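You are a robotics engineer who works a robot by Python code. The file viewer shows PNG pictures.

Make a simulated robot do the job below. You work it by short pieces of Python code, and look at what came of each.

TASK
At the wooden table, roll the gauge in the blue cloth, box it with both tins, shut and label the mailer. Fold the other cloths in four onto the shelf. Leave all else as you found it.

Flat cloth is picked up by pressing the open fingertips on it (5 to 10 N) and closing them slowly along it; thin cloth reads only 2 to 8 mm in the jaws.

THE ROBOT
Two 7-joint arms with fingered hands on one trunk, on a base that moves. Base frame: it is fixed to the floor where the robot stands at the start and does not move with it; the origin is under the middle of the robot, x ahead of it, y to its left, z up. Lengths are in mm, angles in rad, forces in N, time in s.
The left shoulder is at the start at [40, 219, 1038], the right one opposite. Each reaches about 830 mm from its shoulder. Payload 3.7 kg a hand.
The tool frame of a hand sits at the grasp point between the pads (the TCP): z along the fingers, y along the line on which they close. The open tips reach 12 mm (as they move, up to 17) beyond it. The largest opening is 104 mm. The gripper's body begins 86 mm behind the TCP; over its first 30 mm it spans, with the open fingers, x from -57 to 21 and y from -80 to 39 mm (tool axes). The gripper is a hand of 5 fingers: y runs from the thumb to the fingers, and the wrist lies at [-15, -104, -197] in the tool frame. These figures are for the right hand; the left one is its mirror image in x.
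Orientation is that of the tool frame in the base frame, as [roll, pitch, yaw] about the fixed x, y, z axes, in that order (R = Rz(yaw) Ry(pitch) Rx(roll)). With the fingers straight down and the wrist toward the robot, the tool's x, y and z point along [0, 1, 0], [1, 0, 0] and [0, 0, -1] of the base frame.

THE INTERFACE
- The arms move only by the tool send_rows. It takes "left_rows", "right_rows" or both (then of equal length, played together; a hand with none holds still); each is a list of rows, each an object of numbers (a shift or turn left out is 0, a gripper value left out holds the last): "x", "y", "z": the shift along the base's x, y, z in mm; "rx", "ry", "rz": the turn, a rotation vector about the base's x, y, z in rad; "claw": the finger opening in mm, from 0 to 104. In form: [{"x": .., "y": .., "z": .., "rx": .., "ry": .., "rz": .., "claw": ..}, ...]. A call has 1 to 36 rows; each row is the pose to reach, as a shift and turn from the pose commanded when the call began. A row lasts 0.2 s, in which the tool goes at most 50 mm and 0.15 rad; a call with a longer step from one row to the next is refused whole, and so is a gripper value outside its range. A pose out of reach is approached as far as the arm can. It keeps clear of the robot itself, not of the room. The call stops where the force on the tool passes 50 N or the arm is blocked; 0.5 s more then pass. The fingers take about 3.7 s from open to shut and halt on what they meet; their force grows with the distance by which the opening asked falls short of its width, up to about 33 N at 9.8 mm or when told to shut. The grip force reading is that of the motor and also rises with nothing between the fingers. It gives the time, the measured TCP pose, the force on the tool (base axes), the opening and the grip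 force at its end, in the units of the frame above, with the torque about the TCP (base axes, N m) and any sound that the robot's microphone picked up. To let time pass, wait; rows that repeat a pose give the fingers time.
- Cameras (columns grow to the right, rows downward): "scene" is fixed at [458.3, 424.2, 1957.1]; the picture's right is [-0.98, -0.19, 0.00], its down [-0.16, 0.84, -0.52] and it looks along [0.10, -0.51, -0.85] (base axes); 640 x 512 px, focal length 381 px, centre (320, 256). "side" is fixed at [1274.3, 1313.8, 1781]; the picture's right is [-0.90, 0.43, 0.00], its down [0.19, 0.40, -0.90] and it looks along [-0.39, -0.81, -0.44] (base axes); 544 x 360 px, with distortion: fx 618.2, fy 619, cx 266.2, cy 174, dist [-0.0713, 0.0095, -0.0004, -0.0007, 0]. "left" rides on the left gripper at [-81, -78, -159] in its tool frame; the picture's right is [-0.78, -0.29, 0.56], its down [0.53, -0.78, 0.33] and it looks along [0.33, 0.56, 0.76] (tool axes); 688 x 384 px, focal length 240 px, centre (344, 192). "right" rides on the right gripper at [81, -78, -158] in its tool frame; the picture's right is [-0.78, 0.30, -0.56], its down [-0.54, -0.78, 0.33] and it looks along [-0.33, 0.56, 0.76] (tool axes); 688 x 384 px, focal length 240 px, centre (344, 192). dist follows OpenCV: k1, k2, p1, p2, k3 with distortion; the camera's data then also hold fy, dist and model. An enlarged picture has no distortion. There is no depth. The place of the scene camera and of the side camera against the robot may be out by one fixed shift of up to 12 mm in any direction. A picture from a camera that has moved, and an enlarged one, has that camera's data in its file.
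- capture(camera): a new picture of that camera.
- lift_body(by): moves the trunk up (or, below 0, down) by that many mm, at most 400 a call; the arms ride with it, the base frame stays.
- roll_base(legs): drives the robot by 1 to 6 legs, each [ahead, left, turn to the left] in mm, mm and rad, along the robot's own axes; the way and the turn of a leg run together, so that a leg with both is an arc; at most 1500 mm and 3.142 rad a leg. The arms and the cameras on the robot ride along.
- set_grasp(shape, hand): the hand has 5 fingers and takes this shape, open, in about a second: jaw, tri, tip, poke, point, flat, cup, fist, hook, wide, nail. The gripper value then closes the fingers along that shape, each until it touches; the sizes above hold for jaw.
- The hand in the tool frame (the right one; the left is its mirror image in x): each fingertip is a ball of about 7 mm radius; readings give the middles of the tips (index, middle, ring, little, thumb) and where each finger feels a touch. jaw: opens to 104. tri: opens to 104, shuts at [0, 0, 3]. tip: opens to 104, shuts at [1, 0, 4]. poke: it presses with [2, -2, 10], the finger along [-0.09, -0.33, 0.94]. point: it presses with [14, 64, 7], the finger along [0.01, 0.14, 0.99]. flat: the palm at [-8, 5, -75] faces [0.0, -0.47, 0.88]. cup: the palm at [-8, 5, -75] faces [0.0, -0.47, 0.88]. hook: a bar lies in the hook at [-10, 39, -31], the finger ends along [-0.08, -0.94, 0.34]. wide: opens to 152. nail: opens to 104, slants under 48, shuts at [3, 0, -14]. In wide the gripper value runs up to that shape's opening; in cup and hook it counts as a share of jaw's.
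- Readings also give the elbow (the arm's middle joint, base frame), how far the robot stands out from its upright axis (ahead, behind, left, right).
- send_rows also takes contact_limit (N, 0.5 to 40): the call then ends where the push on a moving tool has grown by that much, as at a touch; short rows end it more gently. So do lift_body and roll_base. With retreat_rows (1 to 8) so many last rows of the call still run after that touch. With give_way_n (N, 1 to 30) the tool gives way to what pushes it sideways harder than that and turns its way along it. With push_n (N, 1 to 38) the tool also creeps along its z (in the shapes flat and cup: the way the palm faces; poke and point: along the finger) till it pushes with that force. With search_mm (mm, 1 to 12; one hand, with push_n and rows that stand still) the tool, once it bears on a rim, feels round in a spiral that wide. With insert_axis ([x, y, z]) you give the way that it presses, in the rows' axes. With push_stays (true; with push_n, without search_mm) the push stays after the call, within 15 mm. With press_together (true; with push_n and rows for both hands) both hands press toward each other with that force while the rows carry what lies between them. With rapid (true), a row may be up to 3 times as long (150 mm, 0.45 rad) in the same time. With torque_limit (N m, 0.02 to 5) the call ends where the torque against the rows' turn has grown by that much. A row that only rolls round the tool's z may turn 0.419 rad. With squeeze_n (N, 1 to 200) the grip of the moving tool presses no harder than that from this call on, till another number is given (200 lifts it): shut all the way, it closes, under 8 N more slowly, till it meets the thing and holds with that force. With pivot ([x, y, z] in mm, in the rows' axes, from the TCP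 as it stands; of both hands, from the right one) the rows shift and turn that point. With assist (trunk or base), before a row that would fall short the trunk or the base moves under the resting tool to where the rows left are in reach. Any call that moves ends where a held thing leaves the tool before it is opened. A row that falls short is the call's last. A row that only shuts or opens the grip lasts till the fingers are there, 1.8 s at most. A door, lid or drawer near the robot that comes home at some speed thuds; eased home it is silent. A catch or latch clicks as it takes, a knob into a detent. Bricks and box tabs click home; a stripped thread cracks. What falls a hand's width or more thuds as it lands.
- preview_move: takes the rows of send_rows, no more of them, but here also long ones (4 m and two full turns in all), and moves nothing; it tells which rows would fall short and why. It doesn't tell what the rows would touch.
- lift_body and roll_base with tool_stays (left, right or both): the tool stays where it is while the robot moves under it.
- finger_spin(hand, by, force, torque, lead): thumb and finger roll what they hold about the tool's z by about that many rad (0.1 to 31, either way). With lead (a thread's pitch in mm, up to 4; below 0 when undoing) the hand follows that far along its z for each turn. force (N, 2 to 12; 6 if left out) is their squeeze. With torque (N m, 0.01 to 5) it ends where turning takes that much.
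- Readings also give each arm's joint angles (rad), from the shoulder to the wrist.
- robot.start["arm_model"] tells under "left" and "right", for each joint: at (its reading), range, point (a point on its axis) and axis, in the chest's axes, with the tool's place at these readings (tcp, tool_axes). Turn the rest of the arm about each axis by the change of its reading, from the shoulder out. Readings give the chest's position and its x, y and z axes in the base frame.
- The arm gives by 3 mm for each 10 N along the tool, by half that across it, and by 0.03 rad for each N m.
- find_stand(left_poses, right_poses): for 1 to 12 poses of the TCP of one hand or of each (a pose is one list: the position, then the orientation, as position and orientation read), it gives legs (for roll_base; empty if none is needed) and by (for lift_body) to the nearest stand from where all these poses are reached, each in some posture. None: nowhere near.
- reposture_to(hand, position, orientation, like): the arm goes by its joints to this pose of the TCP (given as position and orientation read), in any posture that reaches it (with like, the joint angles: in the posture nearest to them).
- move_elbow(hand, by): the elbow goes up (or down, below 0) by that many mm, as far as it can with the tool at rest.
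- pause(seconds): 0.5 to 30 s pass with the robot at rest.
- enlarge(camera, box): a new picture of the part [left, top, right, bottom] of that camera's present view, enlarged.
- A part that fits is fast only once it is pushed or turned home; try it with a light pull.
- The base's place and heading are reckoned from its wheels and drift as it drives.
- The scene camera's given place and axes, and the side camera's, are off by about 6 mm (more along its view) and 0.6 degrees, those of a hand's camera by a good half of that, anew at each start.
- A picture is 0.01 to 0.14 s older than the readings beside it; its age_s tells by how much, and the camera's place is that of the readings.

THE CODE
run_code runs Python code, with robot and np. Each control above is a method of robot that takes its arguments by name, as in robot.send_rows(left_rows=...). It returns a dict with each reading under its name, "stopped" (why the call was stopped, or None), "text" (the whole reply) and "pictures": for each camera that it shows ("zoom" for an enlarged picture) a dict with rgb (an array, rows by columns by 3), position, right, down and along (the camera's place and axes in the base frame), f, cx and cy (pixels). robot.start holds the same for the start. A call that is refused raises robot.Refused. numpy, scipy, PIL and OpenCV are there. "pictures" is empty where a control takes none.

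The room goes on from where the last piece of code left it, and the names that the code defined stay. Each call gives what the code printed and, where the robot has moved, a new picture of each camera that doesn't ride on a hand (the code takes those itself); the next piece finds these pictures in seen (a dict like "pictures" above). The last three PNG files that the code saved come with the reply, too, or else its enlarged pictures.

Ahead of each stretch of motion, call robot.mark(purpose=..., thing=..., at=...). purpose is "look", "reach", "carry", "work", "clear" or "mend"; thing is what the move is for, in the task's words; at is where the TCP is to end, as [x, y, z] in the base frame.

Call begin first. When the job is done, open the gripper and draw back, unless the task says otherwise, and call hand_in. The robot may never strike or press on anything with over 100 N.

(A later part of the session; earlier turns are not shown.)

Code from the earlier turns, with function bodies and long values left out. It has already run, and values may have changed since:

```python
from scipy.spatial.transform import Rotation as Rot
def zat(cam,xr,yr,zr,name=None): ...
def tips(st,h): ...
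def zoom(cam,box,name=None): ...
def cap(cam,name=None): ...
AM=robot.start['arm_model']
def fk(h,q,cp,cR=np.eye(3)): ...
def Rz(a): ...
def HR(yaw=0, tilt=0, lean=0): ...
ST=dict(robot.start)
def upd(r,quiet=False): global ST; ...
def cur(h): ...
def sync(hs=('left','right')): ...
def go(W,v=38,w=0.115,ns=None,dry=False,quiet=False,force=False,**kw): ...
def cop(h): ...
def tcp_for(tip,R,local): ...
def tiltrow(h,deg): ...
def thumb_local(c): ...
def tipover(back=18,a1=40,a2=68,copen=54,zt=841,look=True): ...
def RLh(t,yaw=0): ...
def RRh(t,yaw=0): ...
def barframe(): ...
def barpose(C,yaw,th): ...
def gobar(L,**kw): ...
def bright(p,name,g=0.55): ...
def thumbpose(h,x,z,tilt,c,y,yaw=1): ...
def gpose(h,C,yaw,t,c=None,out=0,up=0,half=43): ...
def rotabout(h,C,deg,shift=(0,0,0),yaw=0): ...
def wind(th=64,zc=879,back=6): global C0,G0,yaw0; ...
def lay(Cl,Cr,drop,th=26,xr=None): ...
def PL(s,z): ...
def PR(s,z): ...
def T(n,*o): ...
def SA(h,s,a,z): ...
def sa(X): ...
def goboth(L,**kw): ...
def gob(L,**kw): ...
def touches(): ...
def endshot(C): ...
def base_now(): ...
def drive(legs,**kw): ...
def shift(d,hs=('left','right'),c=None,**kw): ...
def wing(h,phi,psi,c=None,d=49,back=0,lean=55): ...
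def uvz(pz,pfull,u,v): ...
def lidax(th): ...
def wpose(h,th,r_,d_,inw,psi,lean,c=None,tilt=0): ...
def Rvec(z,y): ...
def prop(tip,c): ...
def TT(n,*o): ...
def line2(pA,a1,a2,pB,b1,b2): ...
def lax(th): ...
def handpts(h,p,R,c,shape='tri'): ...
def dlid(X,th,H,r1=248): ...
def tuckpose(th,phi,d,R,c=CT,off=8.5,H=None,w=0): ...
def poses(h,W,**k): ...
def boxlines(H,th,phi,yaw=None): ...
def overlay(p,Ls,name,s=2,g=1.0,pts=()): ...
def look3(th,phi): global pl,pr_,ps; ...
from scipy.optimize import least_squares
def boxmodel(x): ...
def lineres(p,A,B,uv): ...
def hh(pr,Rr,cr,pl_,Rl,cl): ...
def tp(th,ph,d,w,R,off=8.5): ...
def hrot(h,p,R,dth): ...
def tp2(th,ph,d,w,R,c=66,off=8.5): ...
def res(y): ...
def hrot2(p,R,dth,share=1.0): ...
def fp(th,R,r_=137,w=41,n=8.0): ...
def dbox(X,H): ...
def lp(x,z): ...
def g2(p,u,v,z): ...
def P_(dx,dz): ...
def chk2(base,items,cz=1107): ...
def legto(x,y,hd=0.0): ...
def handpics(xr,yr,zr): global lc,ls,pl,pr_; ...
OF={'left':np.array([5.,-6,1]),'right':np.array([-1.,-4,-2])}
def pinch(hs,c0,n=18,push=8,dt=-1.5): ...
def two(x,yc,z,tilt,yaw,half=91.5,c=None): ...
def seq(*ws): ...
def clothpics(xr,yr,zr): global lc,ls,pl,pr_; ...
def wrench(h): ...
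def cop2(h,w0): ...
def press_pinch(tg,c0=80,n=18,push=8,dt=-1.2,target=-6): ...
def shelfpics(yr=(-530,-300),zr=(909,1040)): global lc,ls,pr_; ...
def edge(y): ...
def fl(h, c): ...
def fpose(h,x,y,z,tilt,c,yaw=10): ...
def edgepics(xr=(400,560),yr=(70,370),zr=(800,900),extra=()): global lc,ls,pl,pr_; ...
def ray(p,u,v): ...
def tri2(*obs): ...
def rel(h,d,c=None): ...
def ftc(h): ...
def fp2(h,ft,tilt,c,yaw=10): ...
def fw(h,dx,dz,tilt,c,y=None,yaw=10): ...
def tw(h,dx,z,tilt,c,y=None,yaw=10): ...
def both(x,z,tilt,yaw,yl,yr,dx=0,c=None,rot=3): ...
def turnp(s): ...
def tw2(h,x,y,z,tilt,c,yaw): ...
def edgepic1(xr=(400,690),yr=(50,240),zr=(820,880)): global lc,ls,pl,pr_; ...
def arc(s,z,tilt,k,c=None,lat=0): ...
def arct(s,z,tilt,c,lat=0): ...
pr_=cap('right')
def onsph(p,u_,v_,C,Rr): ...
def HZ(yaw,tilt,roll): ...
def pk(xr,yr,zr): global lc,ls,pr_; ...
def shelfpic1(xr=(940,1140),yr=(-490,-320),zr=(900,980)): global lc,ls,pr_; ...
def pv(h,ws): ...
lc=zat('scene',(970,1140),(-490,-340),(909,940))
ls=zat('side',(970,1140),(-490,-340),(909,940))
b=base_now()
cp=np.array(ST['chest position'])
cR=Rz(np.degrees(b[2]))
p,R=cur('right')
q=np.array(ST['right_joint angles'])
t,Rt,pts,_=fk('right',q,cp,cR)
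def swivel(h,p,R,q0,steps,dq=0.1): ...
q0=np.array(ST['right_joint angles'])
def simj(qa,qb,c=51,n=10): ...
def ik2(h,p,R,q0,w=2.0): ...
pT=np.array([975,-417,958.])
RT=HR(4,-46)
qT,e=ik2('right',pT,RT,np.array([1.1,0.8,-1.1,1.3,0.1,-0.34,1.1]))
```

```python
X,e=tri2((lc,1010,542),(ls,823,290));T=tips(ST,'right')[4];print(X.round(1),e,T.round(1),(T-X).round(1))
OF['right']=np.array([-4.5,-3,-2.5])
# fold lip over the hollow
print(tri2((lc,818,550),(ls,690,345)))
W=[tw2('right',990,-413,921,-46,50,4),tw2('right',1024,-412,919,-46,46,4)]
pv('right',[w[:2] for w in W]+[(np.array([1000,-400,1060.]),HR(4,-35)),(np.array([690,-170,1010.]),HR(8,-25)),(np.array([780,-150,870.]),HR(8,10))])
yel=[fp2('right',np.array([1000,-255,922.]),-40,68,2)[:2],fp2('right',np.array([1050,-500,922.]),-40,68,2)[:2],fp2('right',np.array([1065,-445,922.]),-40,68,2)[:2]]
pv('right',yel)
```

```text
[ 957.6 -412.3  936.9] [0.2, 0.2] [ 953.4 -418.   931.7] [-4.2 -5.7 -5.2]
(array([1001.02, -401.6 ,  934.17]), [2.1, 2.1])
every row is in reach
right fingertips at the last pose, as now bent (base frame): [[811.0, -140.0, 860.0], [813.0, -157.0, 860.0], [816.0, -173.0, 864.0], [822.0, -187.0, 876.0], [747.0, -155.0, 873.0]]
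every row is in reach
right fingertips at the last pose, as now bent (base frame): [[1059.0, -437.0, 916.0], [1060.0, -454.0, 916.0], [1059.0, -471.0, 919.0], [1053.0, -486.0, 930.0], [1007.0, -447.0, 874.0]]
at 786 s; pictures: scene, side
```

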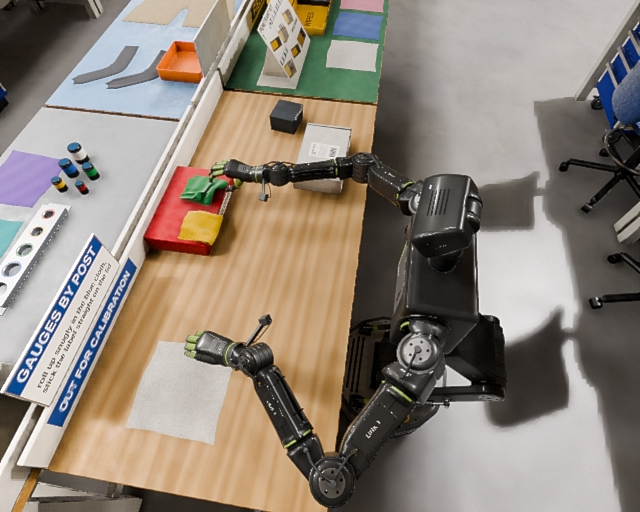

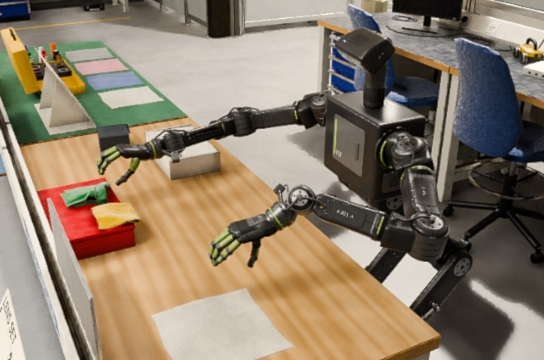

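```python
OF['right']=np.array([-4.2,-4.5,-3.0])
r=go({'right':[tw2('right',984,-412,921.5,-46,50,4),tw2('right',1000,-412,919.5,-46,48,4),tw2('right',1022,-412,919.5,-46,46,4)]},v=[14,10,10])
shelfpic1(xr=(960,1150),yr=(-490,-330),zr=(900,980))
```

```text
t 788.4 stopped: None base [240.8, -99.0, -0.01] chest [242.7, -97.5, 1110.4]
  left [817.8, 143.8, 954.3] [2.791, 0.002, 1.375] F [0.0, 0.3, -0.3] w 80.1 0.1 q [ 1.21  1.08 -1.14  1.93  0.8  -0.95  0.8 ] elb [444.1, 389.9, 1060.0]
  right [1037.1, -415.2, 940.7] [2.337, 0.002, 1.64] F [-0.1, 0.8, -0.3] w 45.4 0.1 q [ 1.21  0.61 -1.16  0.88  0.17 -0.16  1.06] elb [532.2, -487.1, 1022.8]
  | right joints allow a turn about the tool's z of: [1.745, -0.698]
  | stops so far: 1
at 788 s; pictures: scene, side, a.png, b.png, c.png
```

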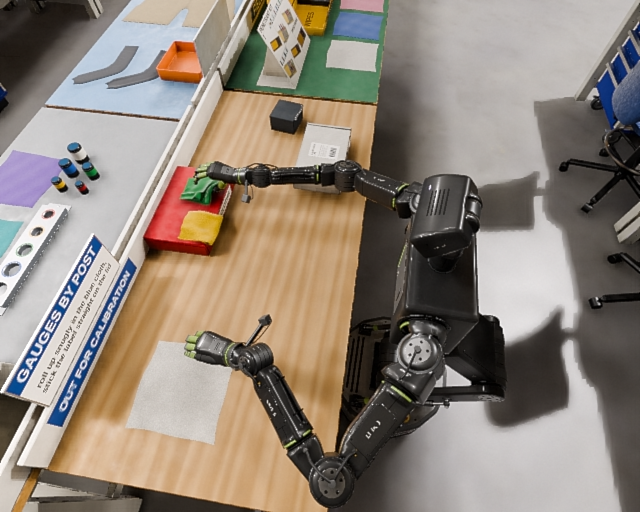

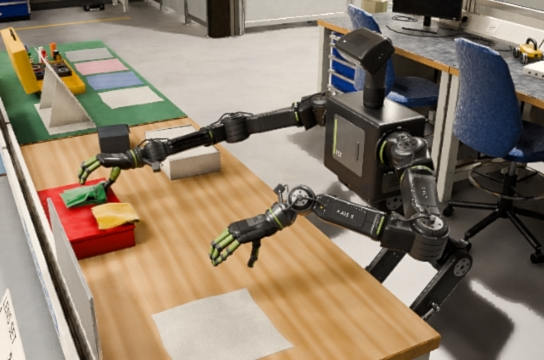

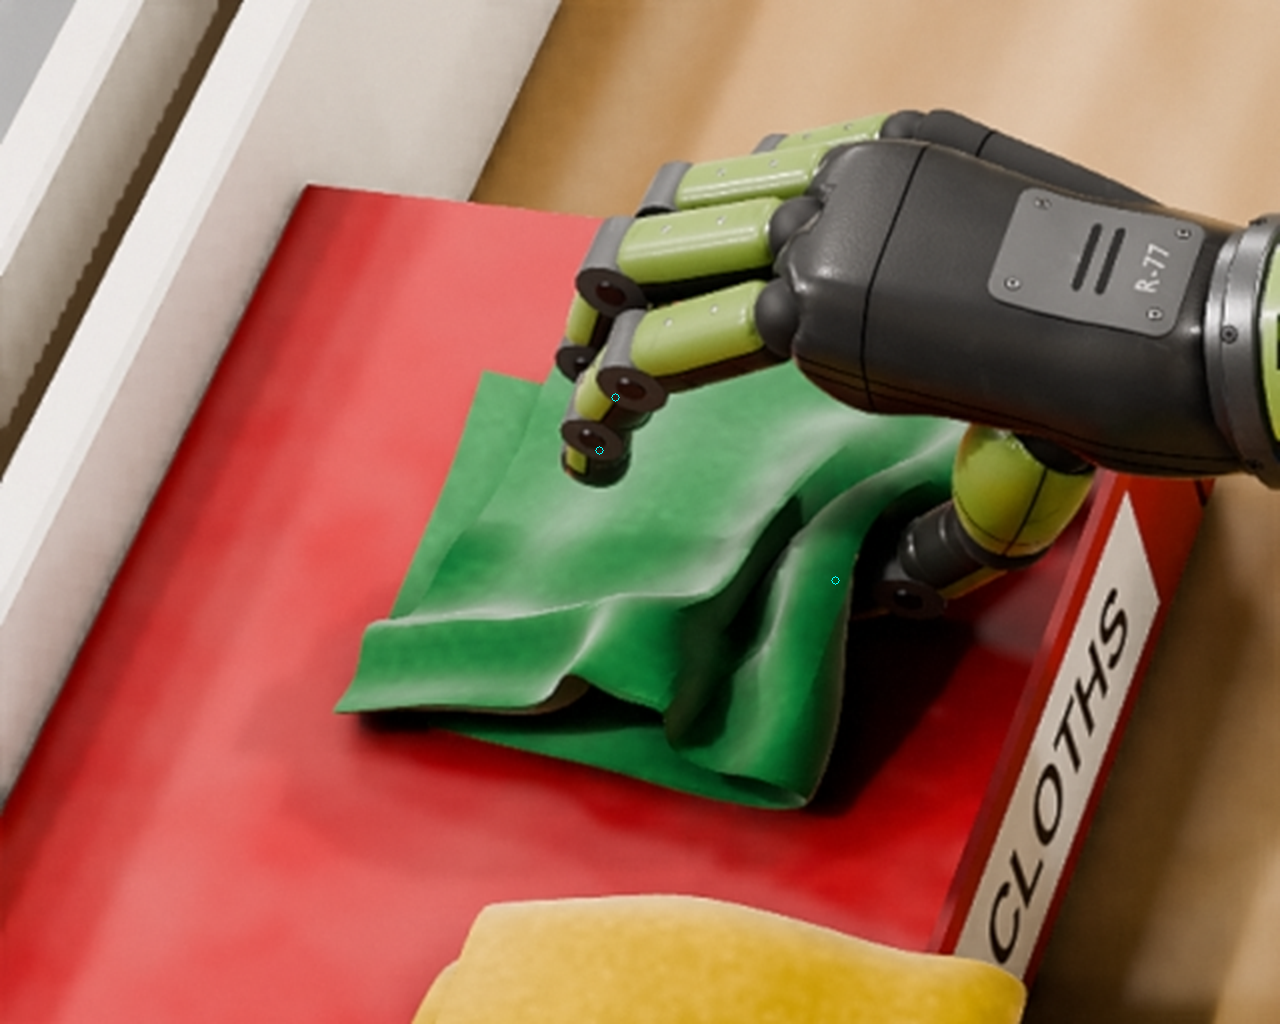

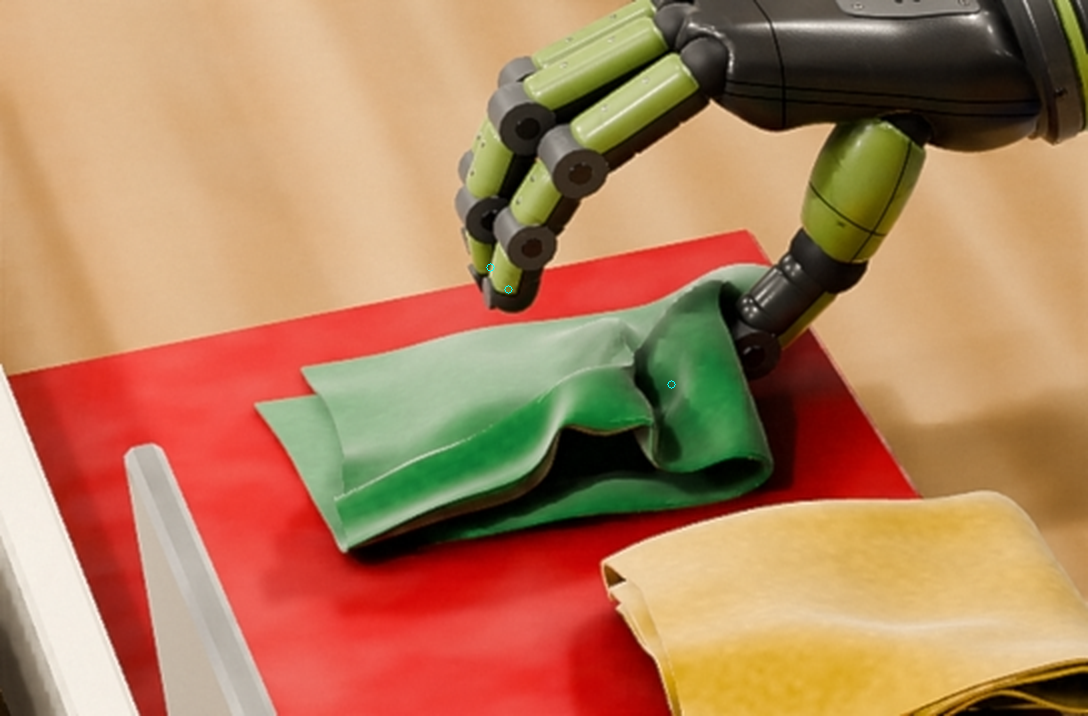

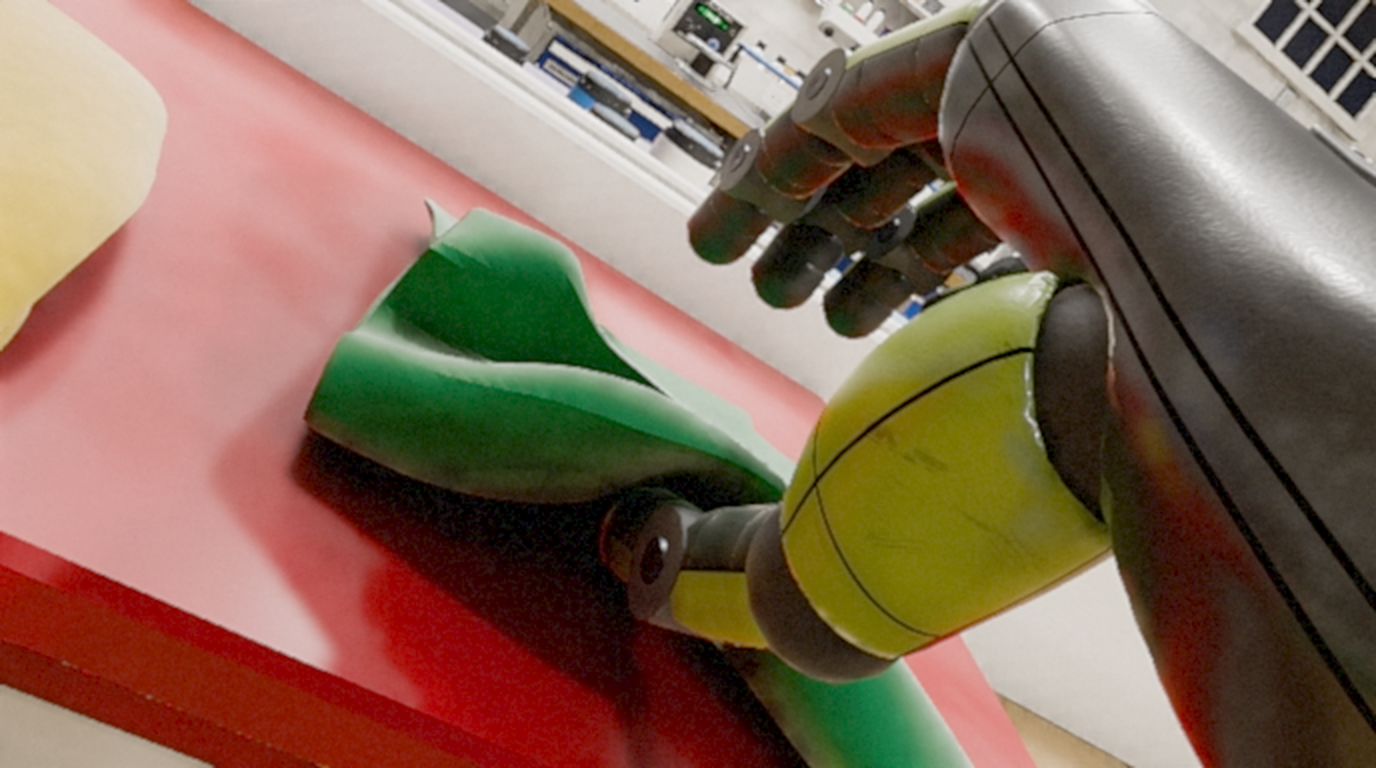

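```python
r=go({'right':[tw2('right',1026,-412,923,-46,20,4),tw2('right',1027,-412,924,-46,0,4),tw2('right',1027,-412,924,-46,0,4)]},ns=[5,4,1],squeeze_n=12)
print(ST.get('right_finger_touch'),[k for k in ST if 'right' in k])
shelfpic1(xr=(960,1150),yr=(-490,-330),zr=(900,980))
```

```text
t 791.2 stopped: None base [240.8, -99.0, -0.01] chest [242.6, -97.6, 1110.4]
  left [817.8, 143.8, 954.4] [2.791, 0.002, 1.375] F [-0.1, 0.1, -0.2] w 80.1 0.0 q [ 1.21  1.08 -1.14  1.93  0.8  -0.95  0.8 ] elb [444.1, 389.9, 1060.0]
  right [1026.7, -416.2, 928.7] [2.337, 0.001, 1.639] F [0.3, 0.4, -0.2] w 7.0 11.8 q [ 1.14  0.63 -1.09  0.94  0.12 -0.18  1.06] elb [522.0, -492.9, 1009.0]
  | right joints allow a turn about the tool's z of: [1.745, -0.698]
  | stops so far: 1
None ['right_position', 'right_orientation', 'right_contact_force', 'right_ft_torque', 'right_gripper_width', 'right_gripper_force', 'right_shape', 'right_fingertips', 'right_joint angles', 'right_elbow', "right joints allow a turn about the tool's z of", 'right_mean force', 'right_touch', 'stopped in row 19 (right hand)', 'stopped in row 4 (right hand)', 'stopped in row 11 (right hand)', 'stopped in row 13 (right hand)', 'stopped in row 7 (right hand)']
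at 791 s; pictures: scene, side, a.png, b.png, c.png
```

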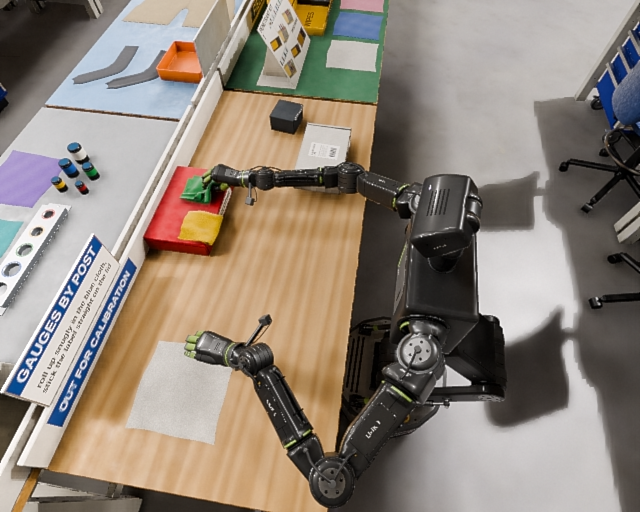

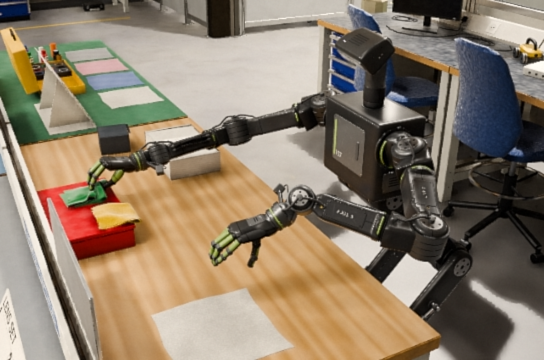

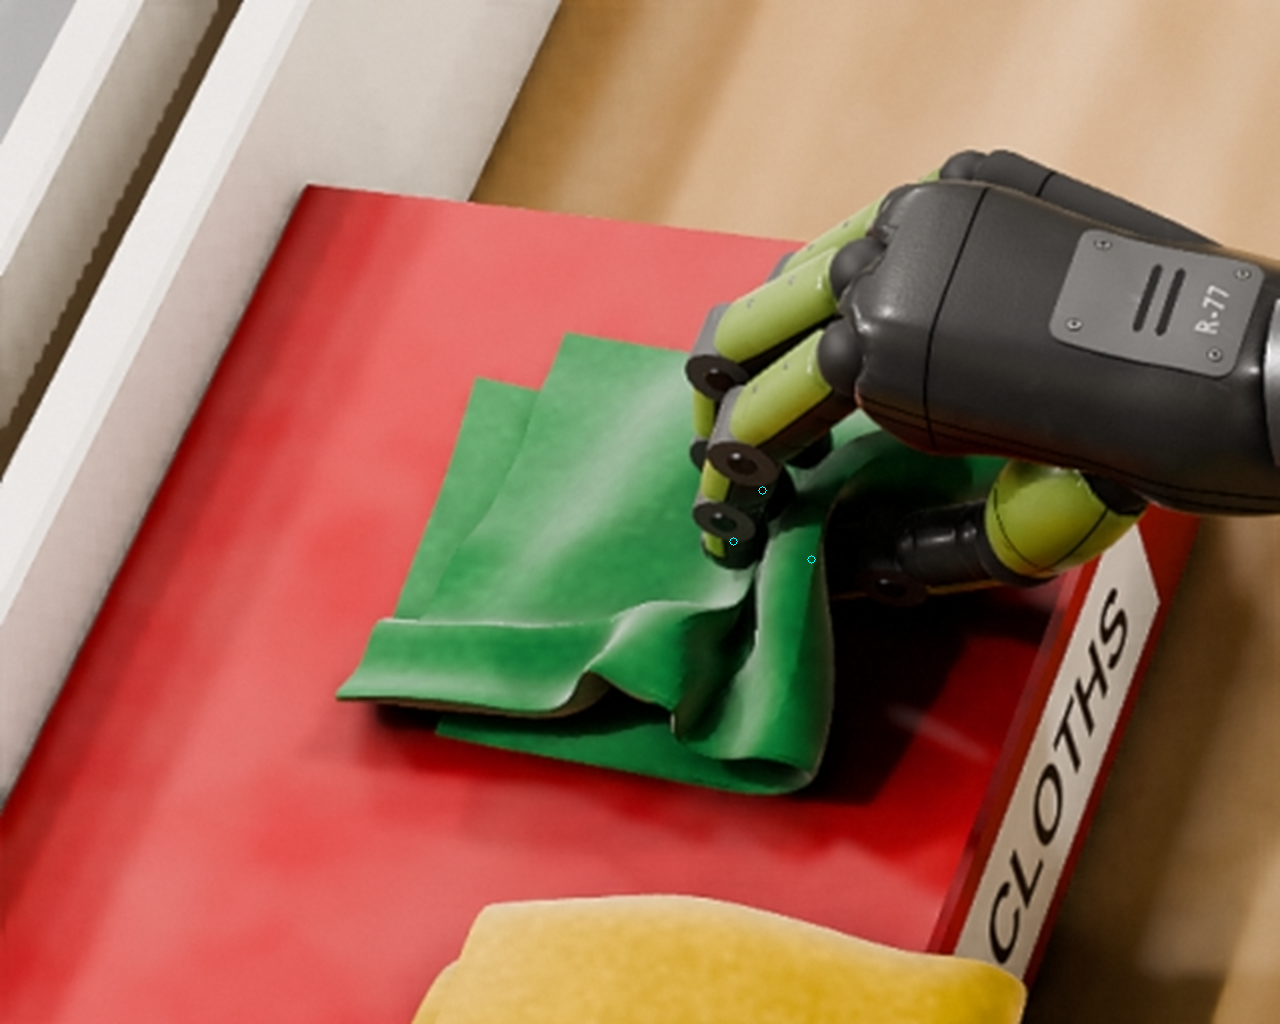

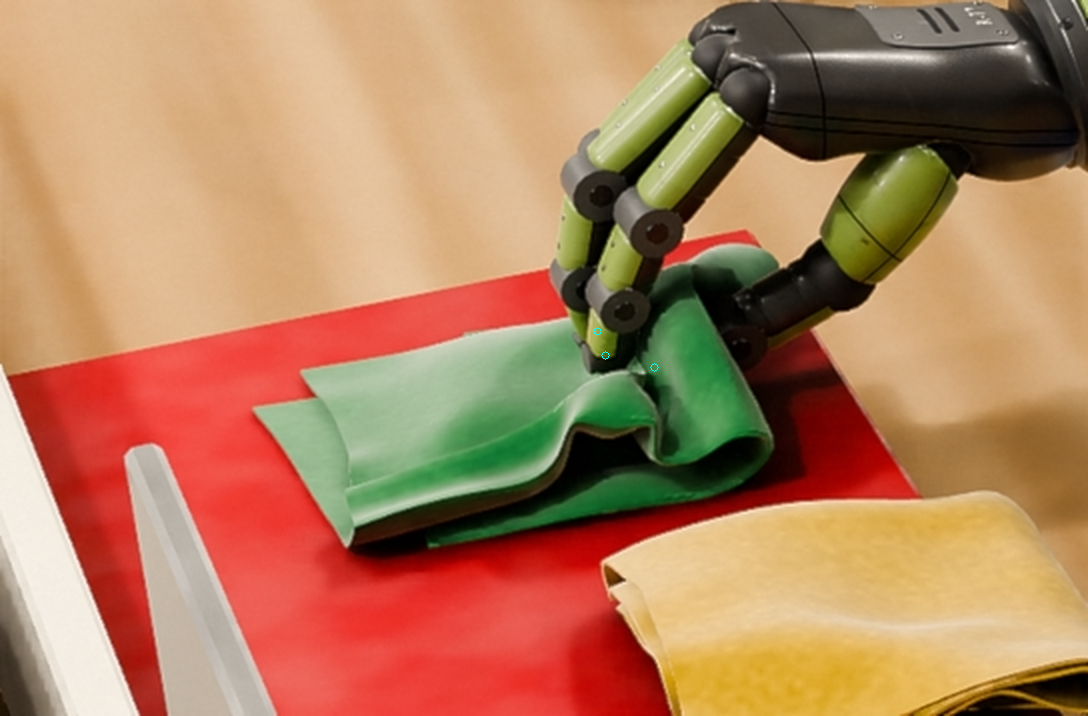

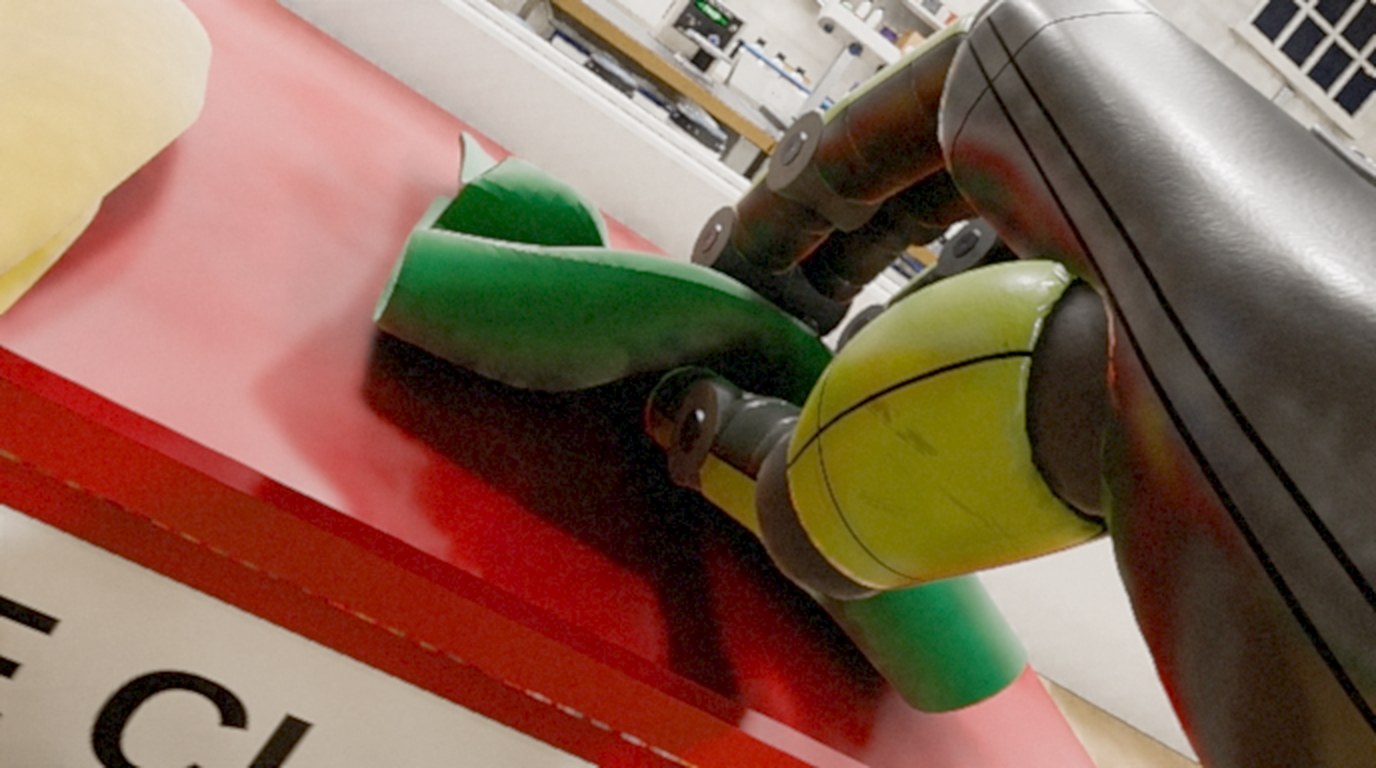

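```python
robot.mark(purpose='mend',thing='green cloth',at=[690,-200,990])
W={'right':[(np.array([1022,-416,985.]),HR(4,-42),None),(np.array([985,-412,1065.]),HR(4,-34),None),(np.array([840,-330,1065.]),HR(4,-22),None),(np.array([690,-200,1000.]),HR(4,-8),None)]}
r=go(W,v=[20,30,40,40])
pk((600,780),(-290,-110),(840,1030))
```

```text
t 795.7 stopped: None base [240.8, -99.0, -0.01] chest [241.7, -97.2, 1109.4]
  left [817.7, 144.3, 954.2] [2.791, 0.003, 1.376] F [0.0, 0.0, -0.4] w 80.1 0.1 q [ 1.22  1.07 -1.14  1.93  0.8  -0.95  0.79] elb [445.0, 389.1, 1058.9]
  right [690.1, -199.8, 1000.7] [3.006, 0.0, 1.644] F [-0.3, 0.8, -0.3] w 6.2 11.1 q [ 1.96  0.72 -1.73  2.23  1.08 -1.38  1.51] elb [508.8, -514.2, 1204.1]
  | right joints allow a turn about the tool's z of: [1.745, -4.014]
  | stops so far: 1
at 796 s; pictures: scene, side, a.png, b.png, c.png
```

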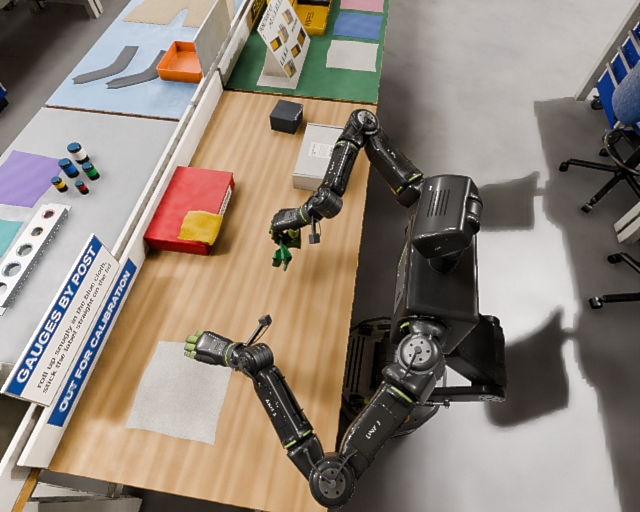

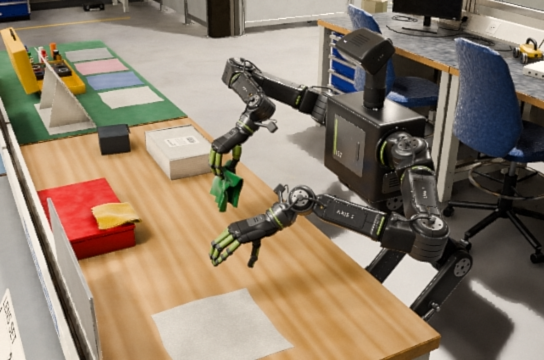

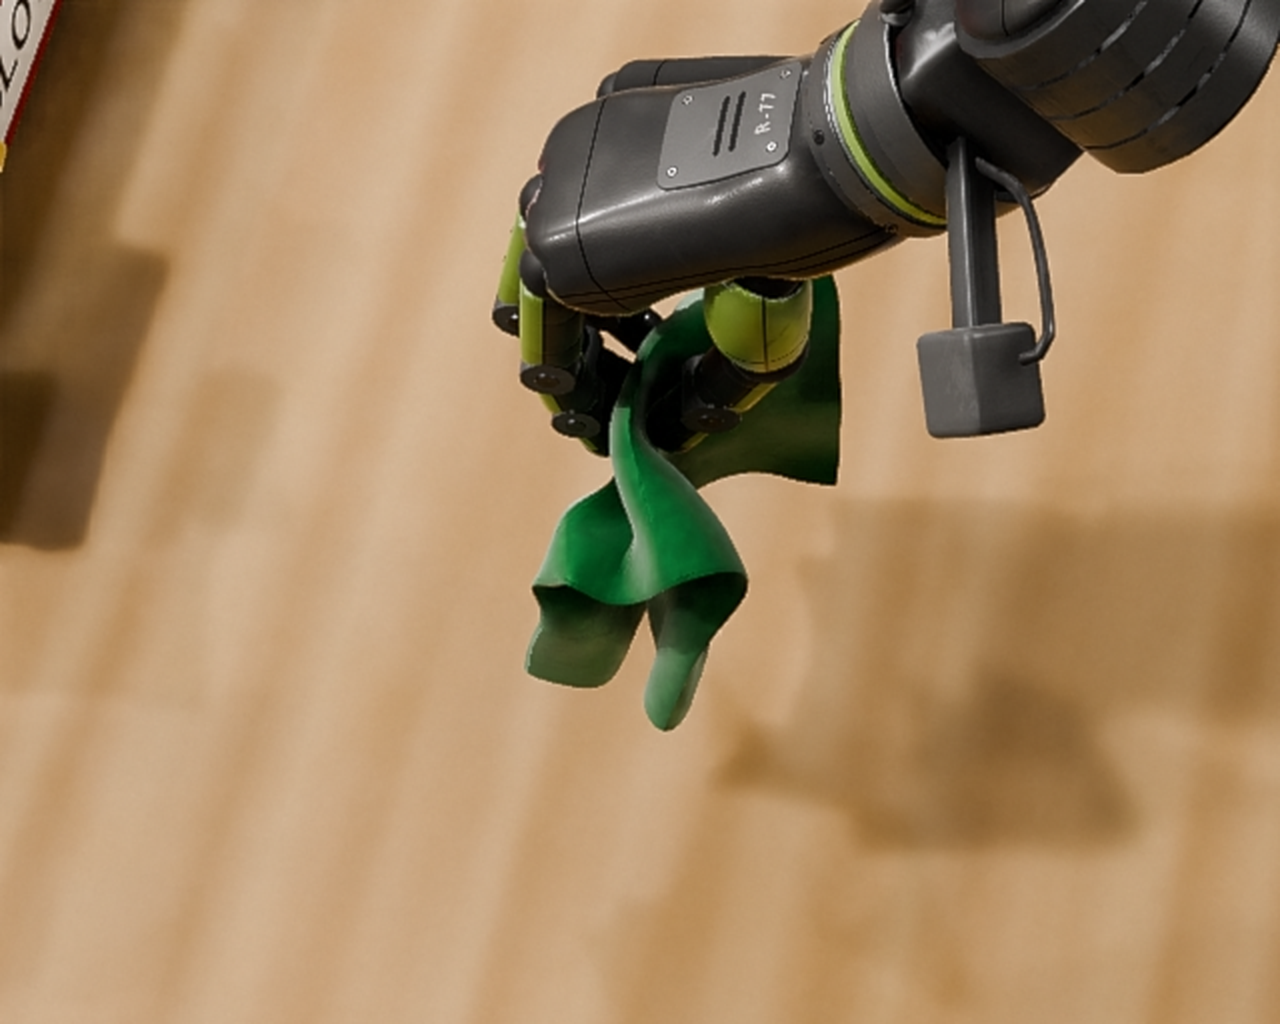

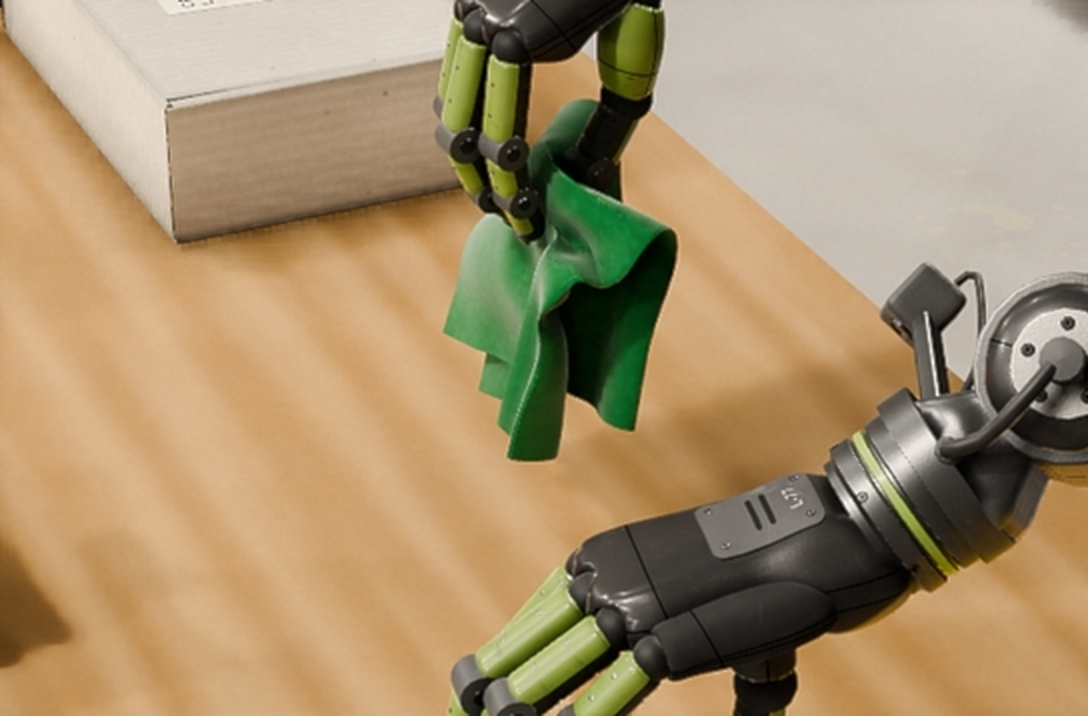

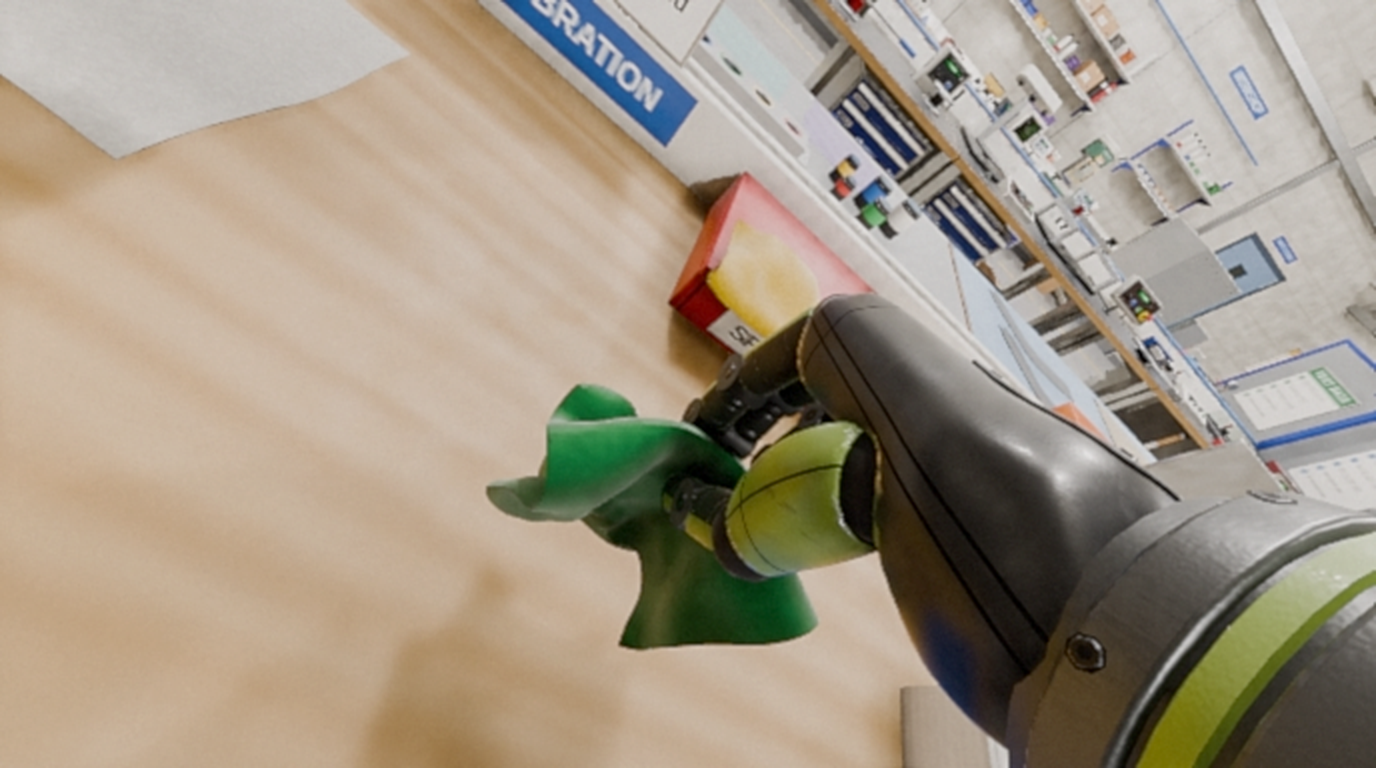

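```python
print('TCP',cur('right')[0])
for nm,o in [('long f1 a',((lc,528,670),(ls,507,459))),('long f1 b',((lc,600,686),(ls,557,459))),('short f1',((lc,665,729),(ls,634,429),(pr_,488,490))),('short hem',((lc,835,484),(pr_,620,645)))]:
    X,e=tri2(*o);print(nm,X.round(),e)
pl=cap('left');overlay(pl,[],'a.png',g=0.8)
chk2((-13,-30,0),[('lay0','right',(440,-200,890),HR(4,-8)),('lay1','right',(535,-200,868),HR(4,18)),('pinch','right',(450,-200,850),HR(10,-52)),('hang','right',(450,-200,1090),HR(10,-15)),('far','right',(665,-200,868),HR(10,15))])
```

```text
TCP [ 690.1 -199.8 1000.7]
long f1 a [ 727. -152.  913.] [0.2, 0.2]
long f1 b [ 705. -153.  908.] [0.6, 0.6]
short f1 [ 676. -140.  920.] [4.9, 2.5, 3.7]
short hem [ 653. -246.  894.] [1.0, 1.0]
base (-13, -30, 0)
  lay0       right err 41 m 0.00 [ 0.34 -0.01  0.12  2.29 -2.86  1.84  3.  ] elb [ 151. -247.  816.] wr [ 311. -276. 1060.]
  lay1       right err 50 m 0.00 [ 0.82  0.07 -0.03  1.46 -2.86  1.94  3.  ] elb [ 271. -268.  907.] wr [ 507. -264. 1082.]
  pinch      right err 0 m 0.21 [-0.27 -0.19  0.13  2.24 -2.45  0.55  2.37] elb [ -37. -192.  802.] wr [ 236. -253.  889.]
  hang       right err 59 m 0.00 [ 0.82 -0.03  0.11  2.28 -2.86  2.01  3.  ] elb [ 271. -242.  906.] wr [ 302. -272. 1196.]
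  far        right err 11 m 0.00 [ 1.52 -0.03 -0.53  0.03 -2.55  1.21  3.  ] elb [ 343. -227. 1110.] wr [ 636. -223. 1087.]
at 796 s; pictures: a.png
```

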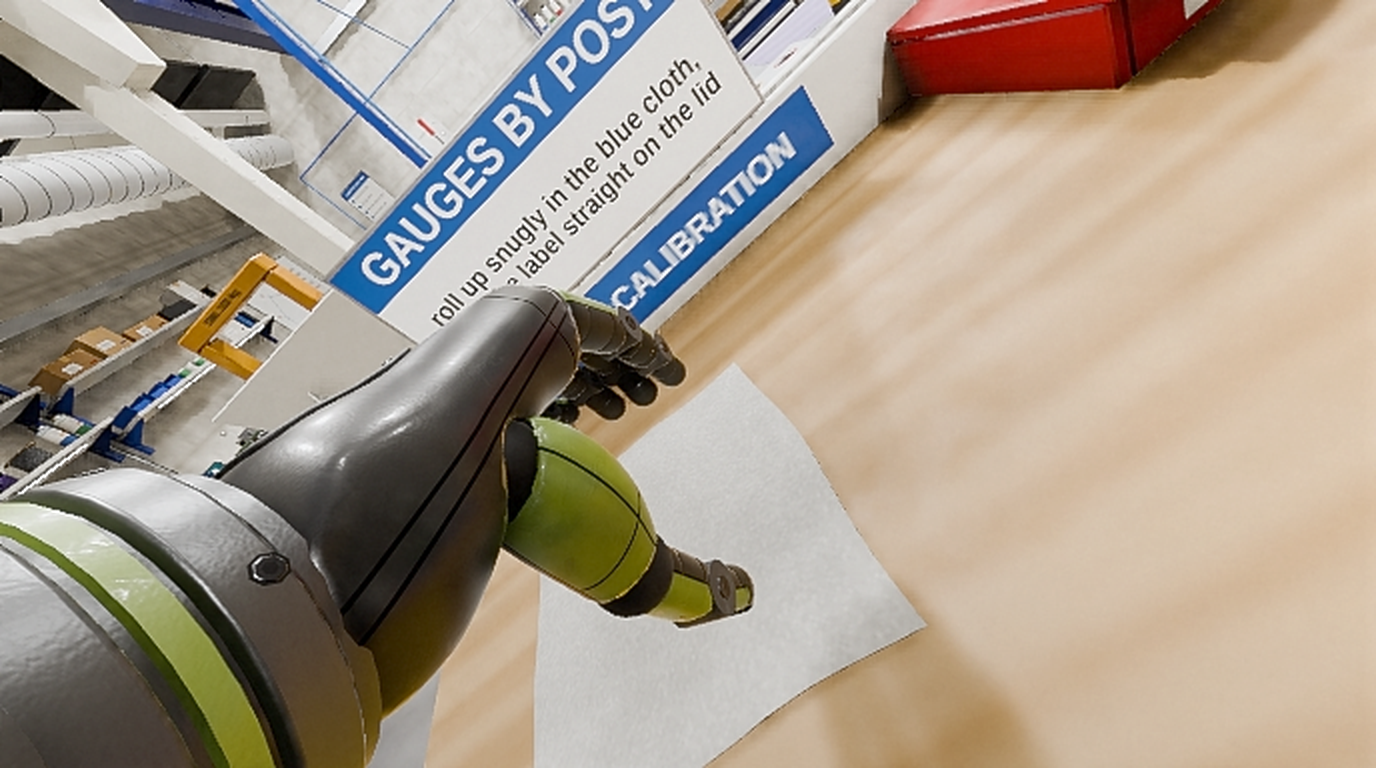

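```python
qR=np.array(ST['right_joint angles'])
def ony(p,u,v,y):
    o,d=ray(p,u/2,v/2);return o+d*(y-o[1])/d[1]
for u,v in[(443,330),(478,390),(484,352),(500,430),(634,429),(675,237),(585,100)]:
    print((u,v),[ony(ls,u,v,y).round() for y in(-260,-230,-200,-140)])
ls=zat('side',(640,750),(-270,-130),(890,1030));overlay(ls,[],'b.png',g=0.7)
lc=zat('scene',(640,750),(-270,-130),(890,1030));overlay(lc,[],'a.png',g=0.7)
pr_=zoom('right',[225,175,425,335]);overlay(pr_,[],'c.png',g=0.6)
```

```text
(443, 330) [array([ 714., -260.,  921.]), array([ 725., -230.,  937.]), array([ 736., -200.,  954.]), array([ 757., -140.,  986.])]
(478, 390) [array([ 699., -260.,  887.]), array([ 710., -230.,  904.]), array([ 721., -200.,  921.]), array([ 743., -140.,  956.])]
(484, 352) [array([ 696., -260.,  906.]), array([ 707., -230.,  922.]), array([ 718., -200.,  939.]), array([ 740., -140.,  973.])]
(500, 430) [array([ 689., -260.,  865.]), array([ 700., -230.,  882.]), array([ 712., -200.,  900.]), array([ 734., -140.,  935.])]
(634, 429) [array([ 624., -260.,  850.]), array([ 637., -230.,  868.]), array([ 649., -200.,  886.]), array([ 674., -140.,  921.])]
(675, 237) [array([ 603., -260.,  943.]), array([ 616., -230.,  959.]), array([ 628., -200.,  975.]), array([ 654., -140., 1007.])]
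(585, 100) [array([ 645., -260., 1019.]), array([ 657., -230., 1033.]), array([ 669., -200., 1048.]), array([ 693., -140., 1077.])]
at 796 s; pictures: b.png, a.png, c.png
```

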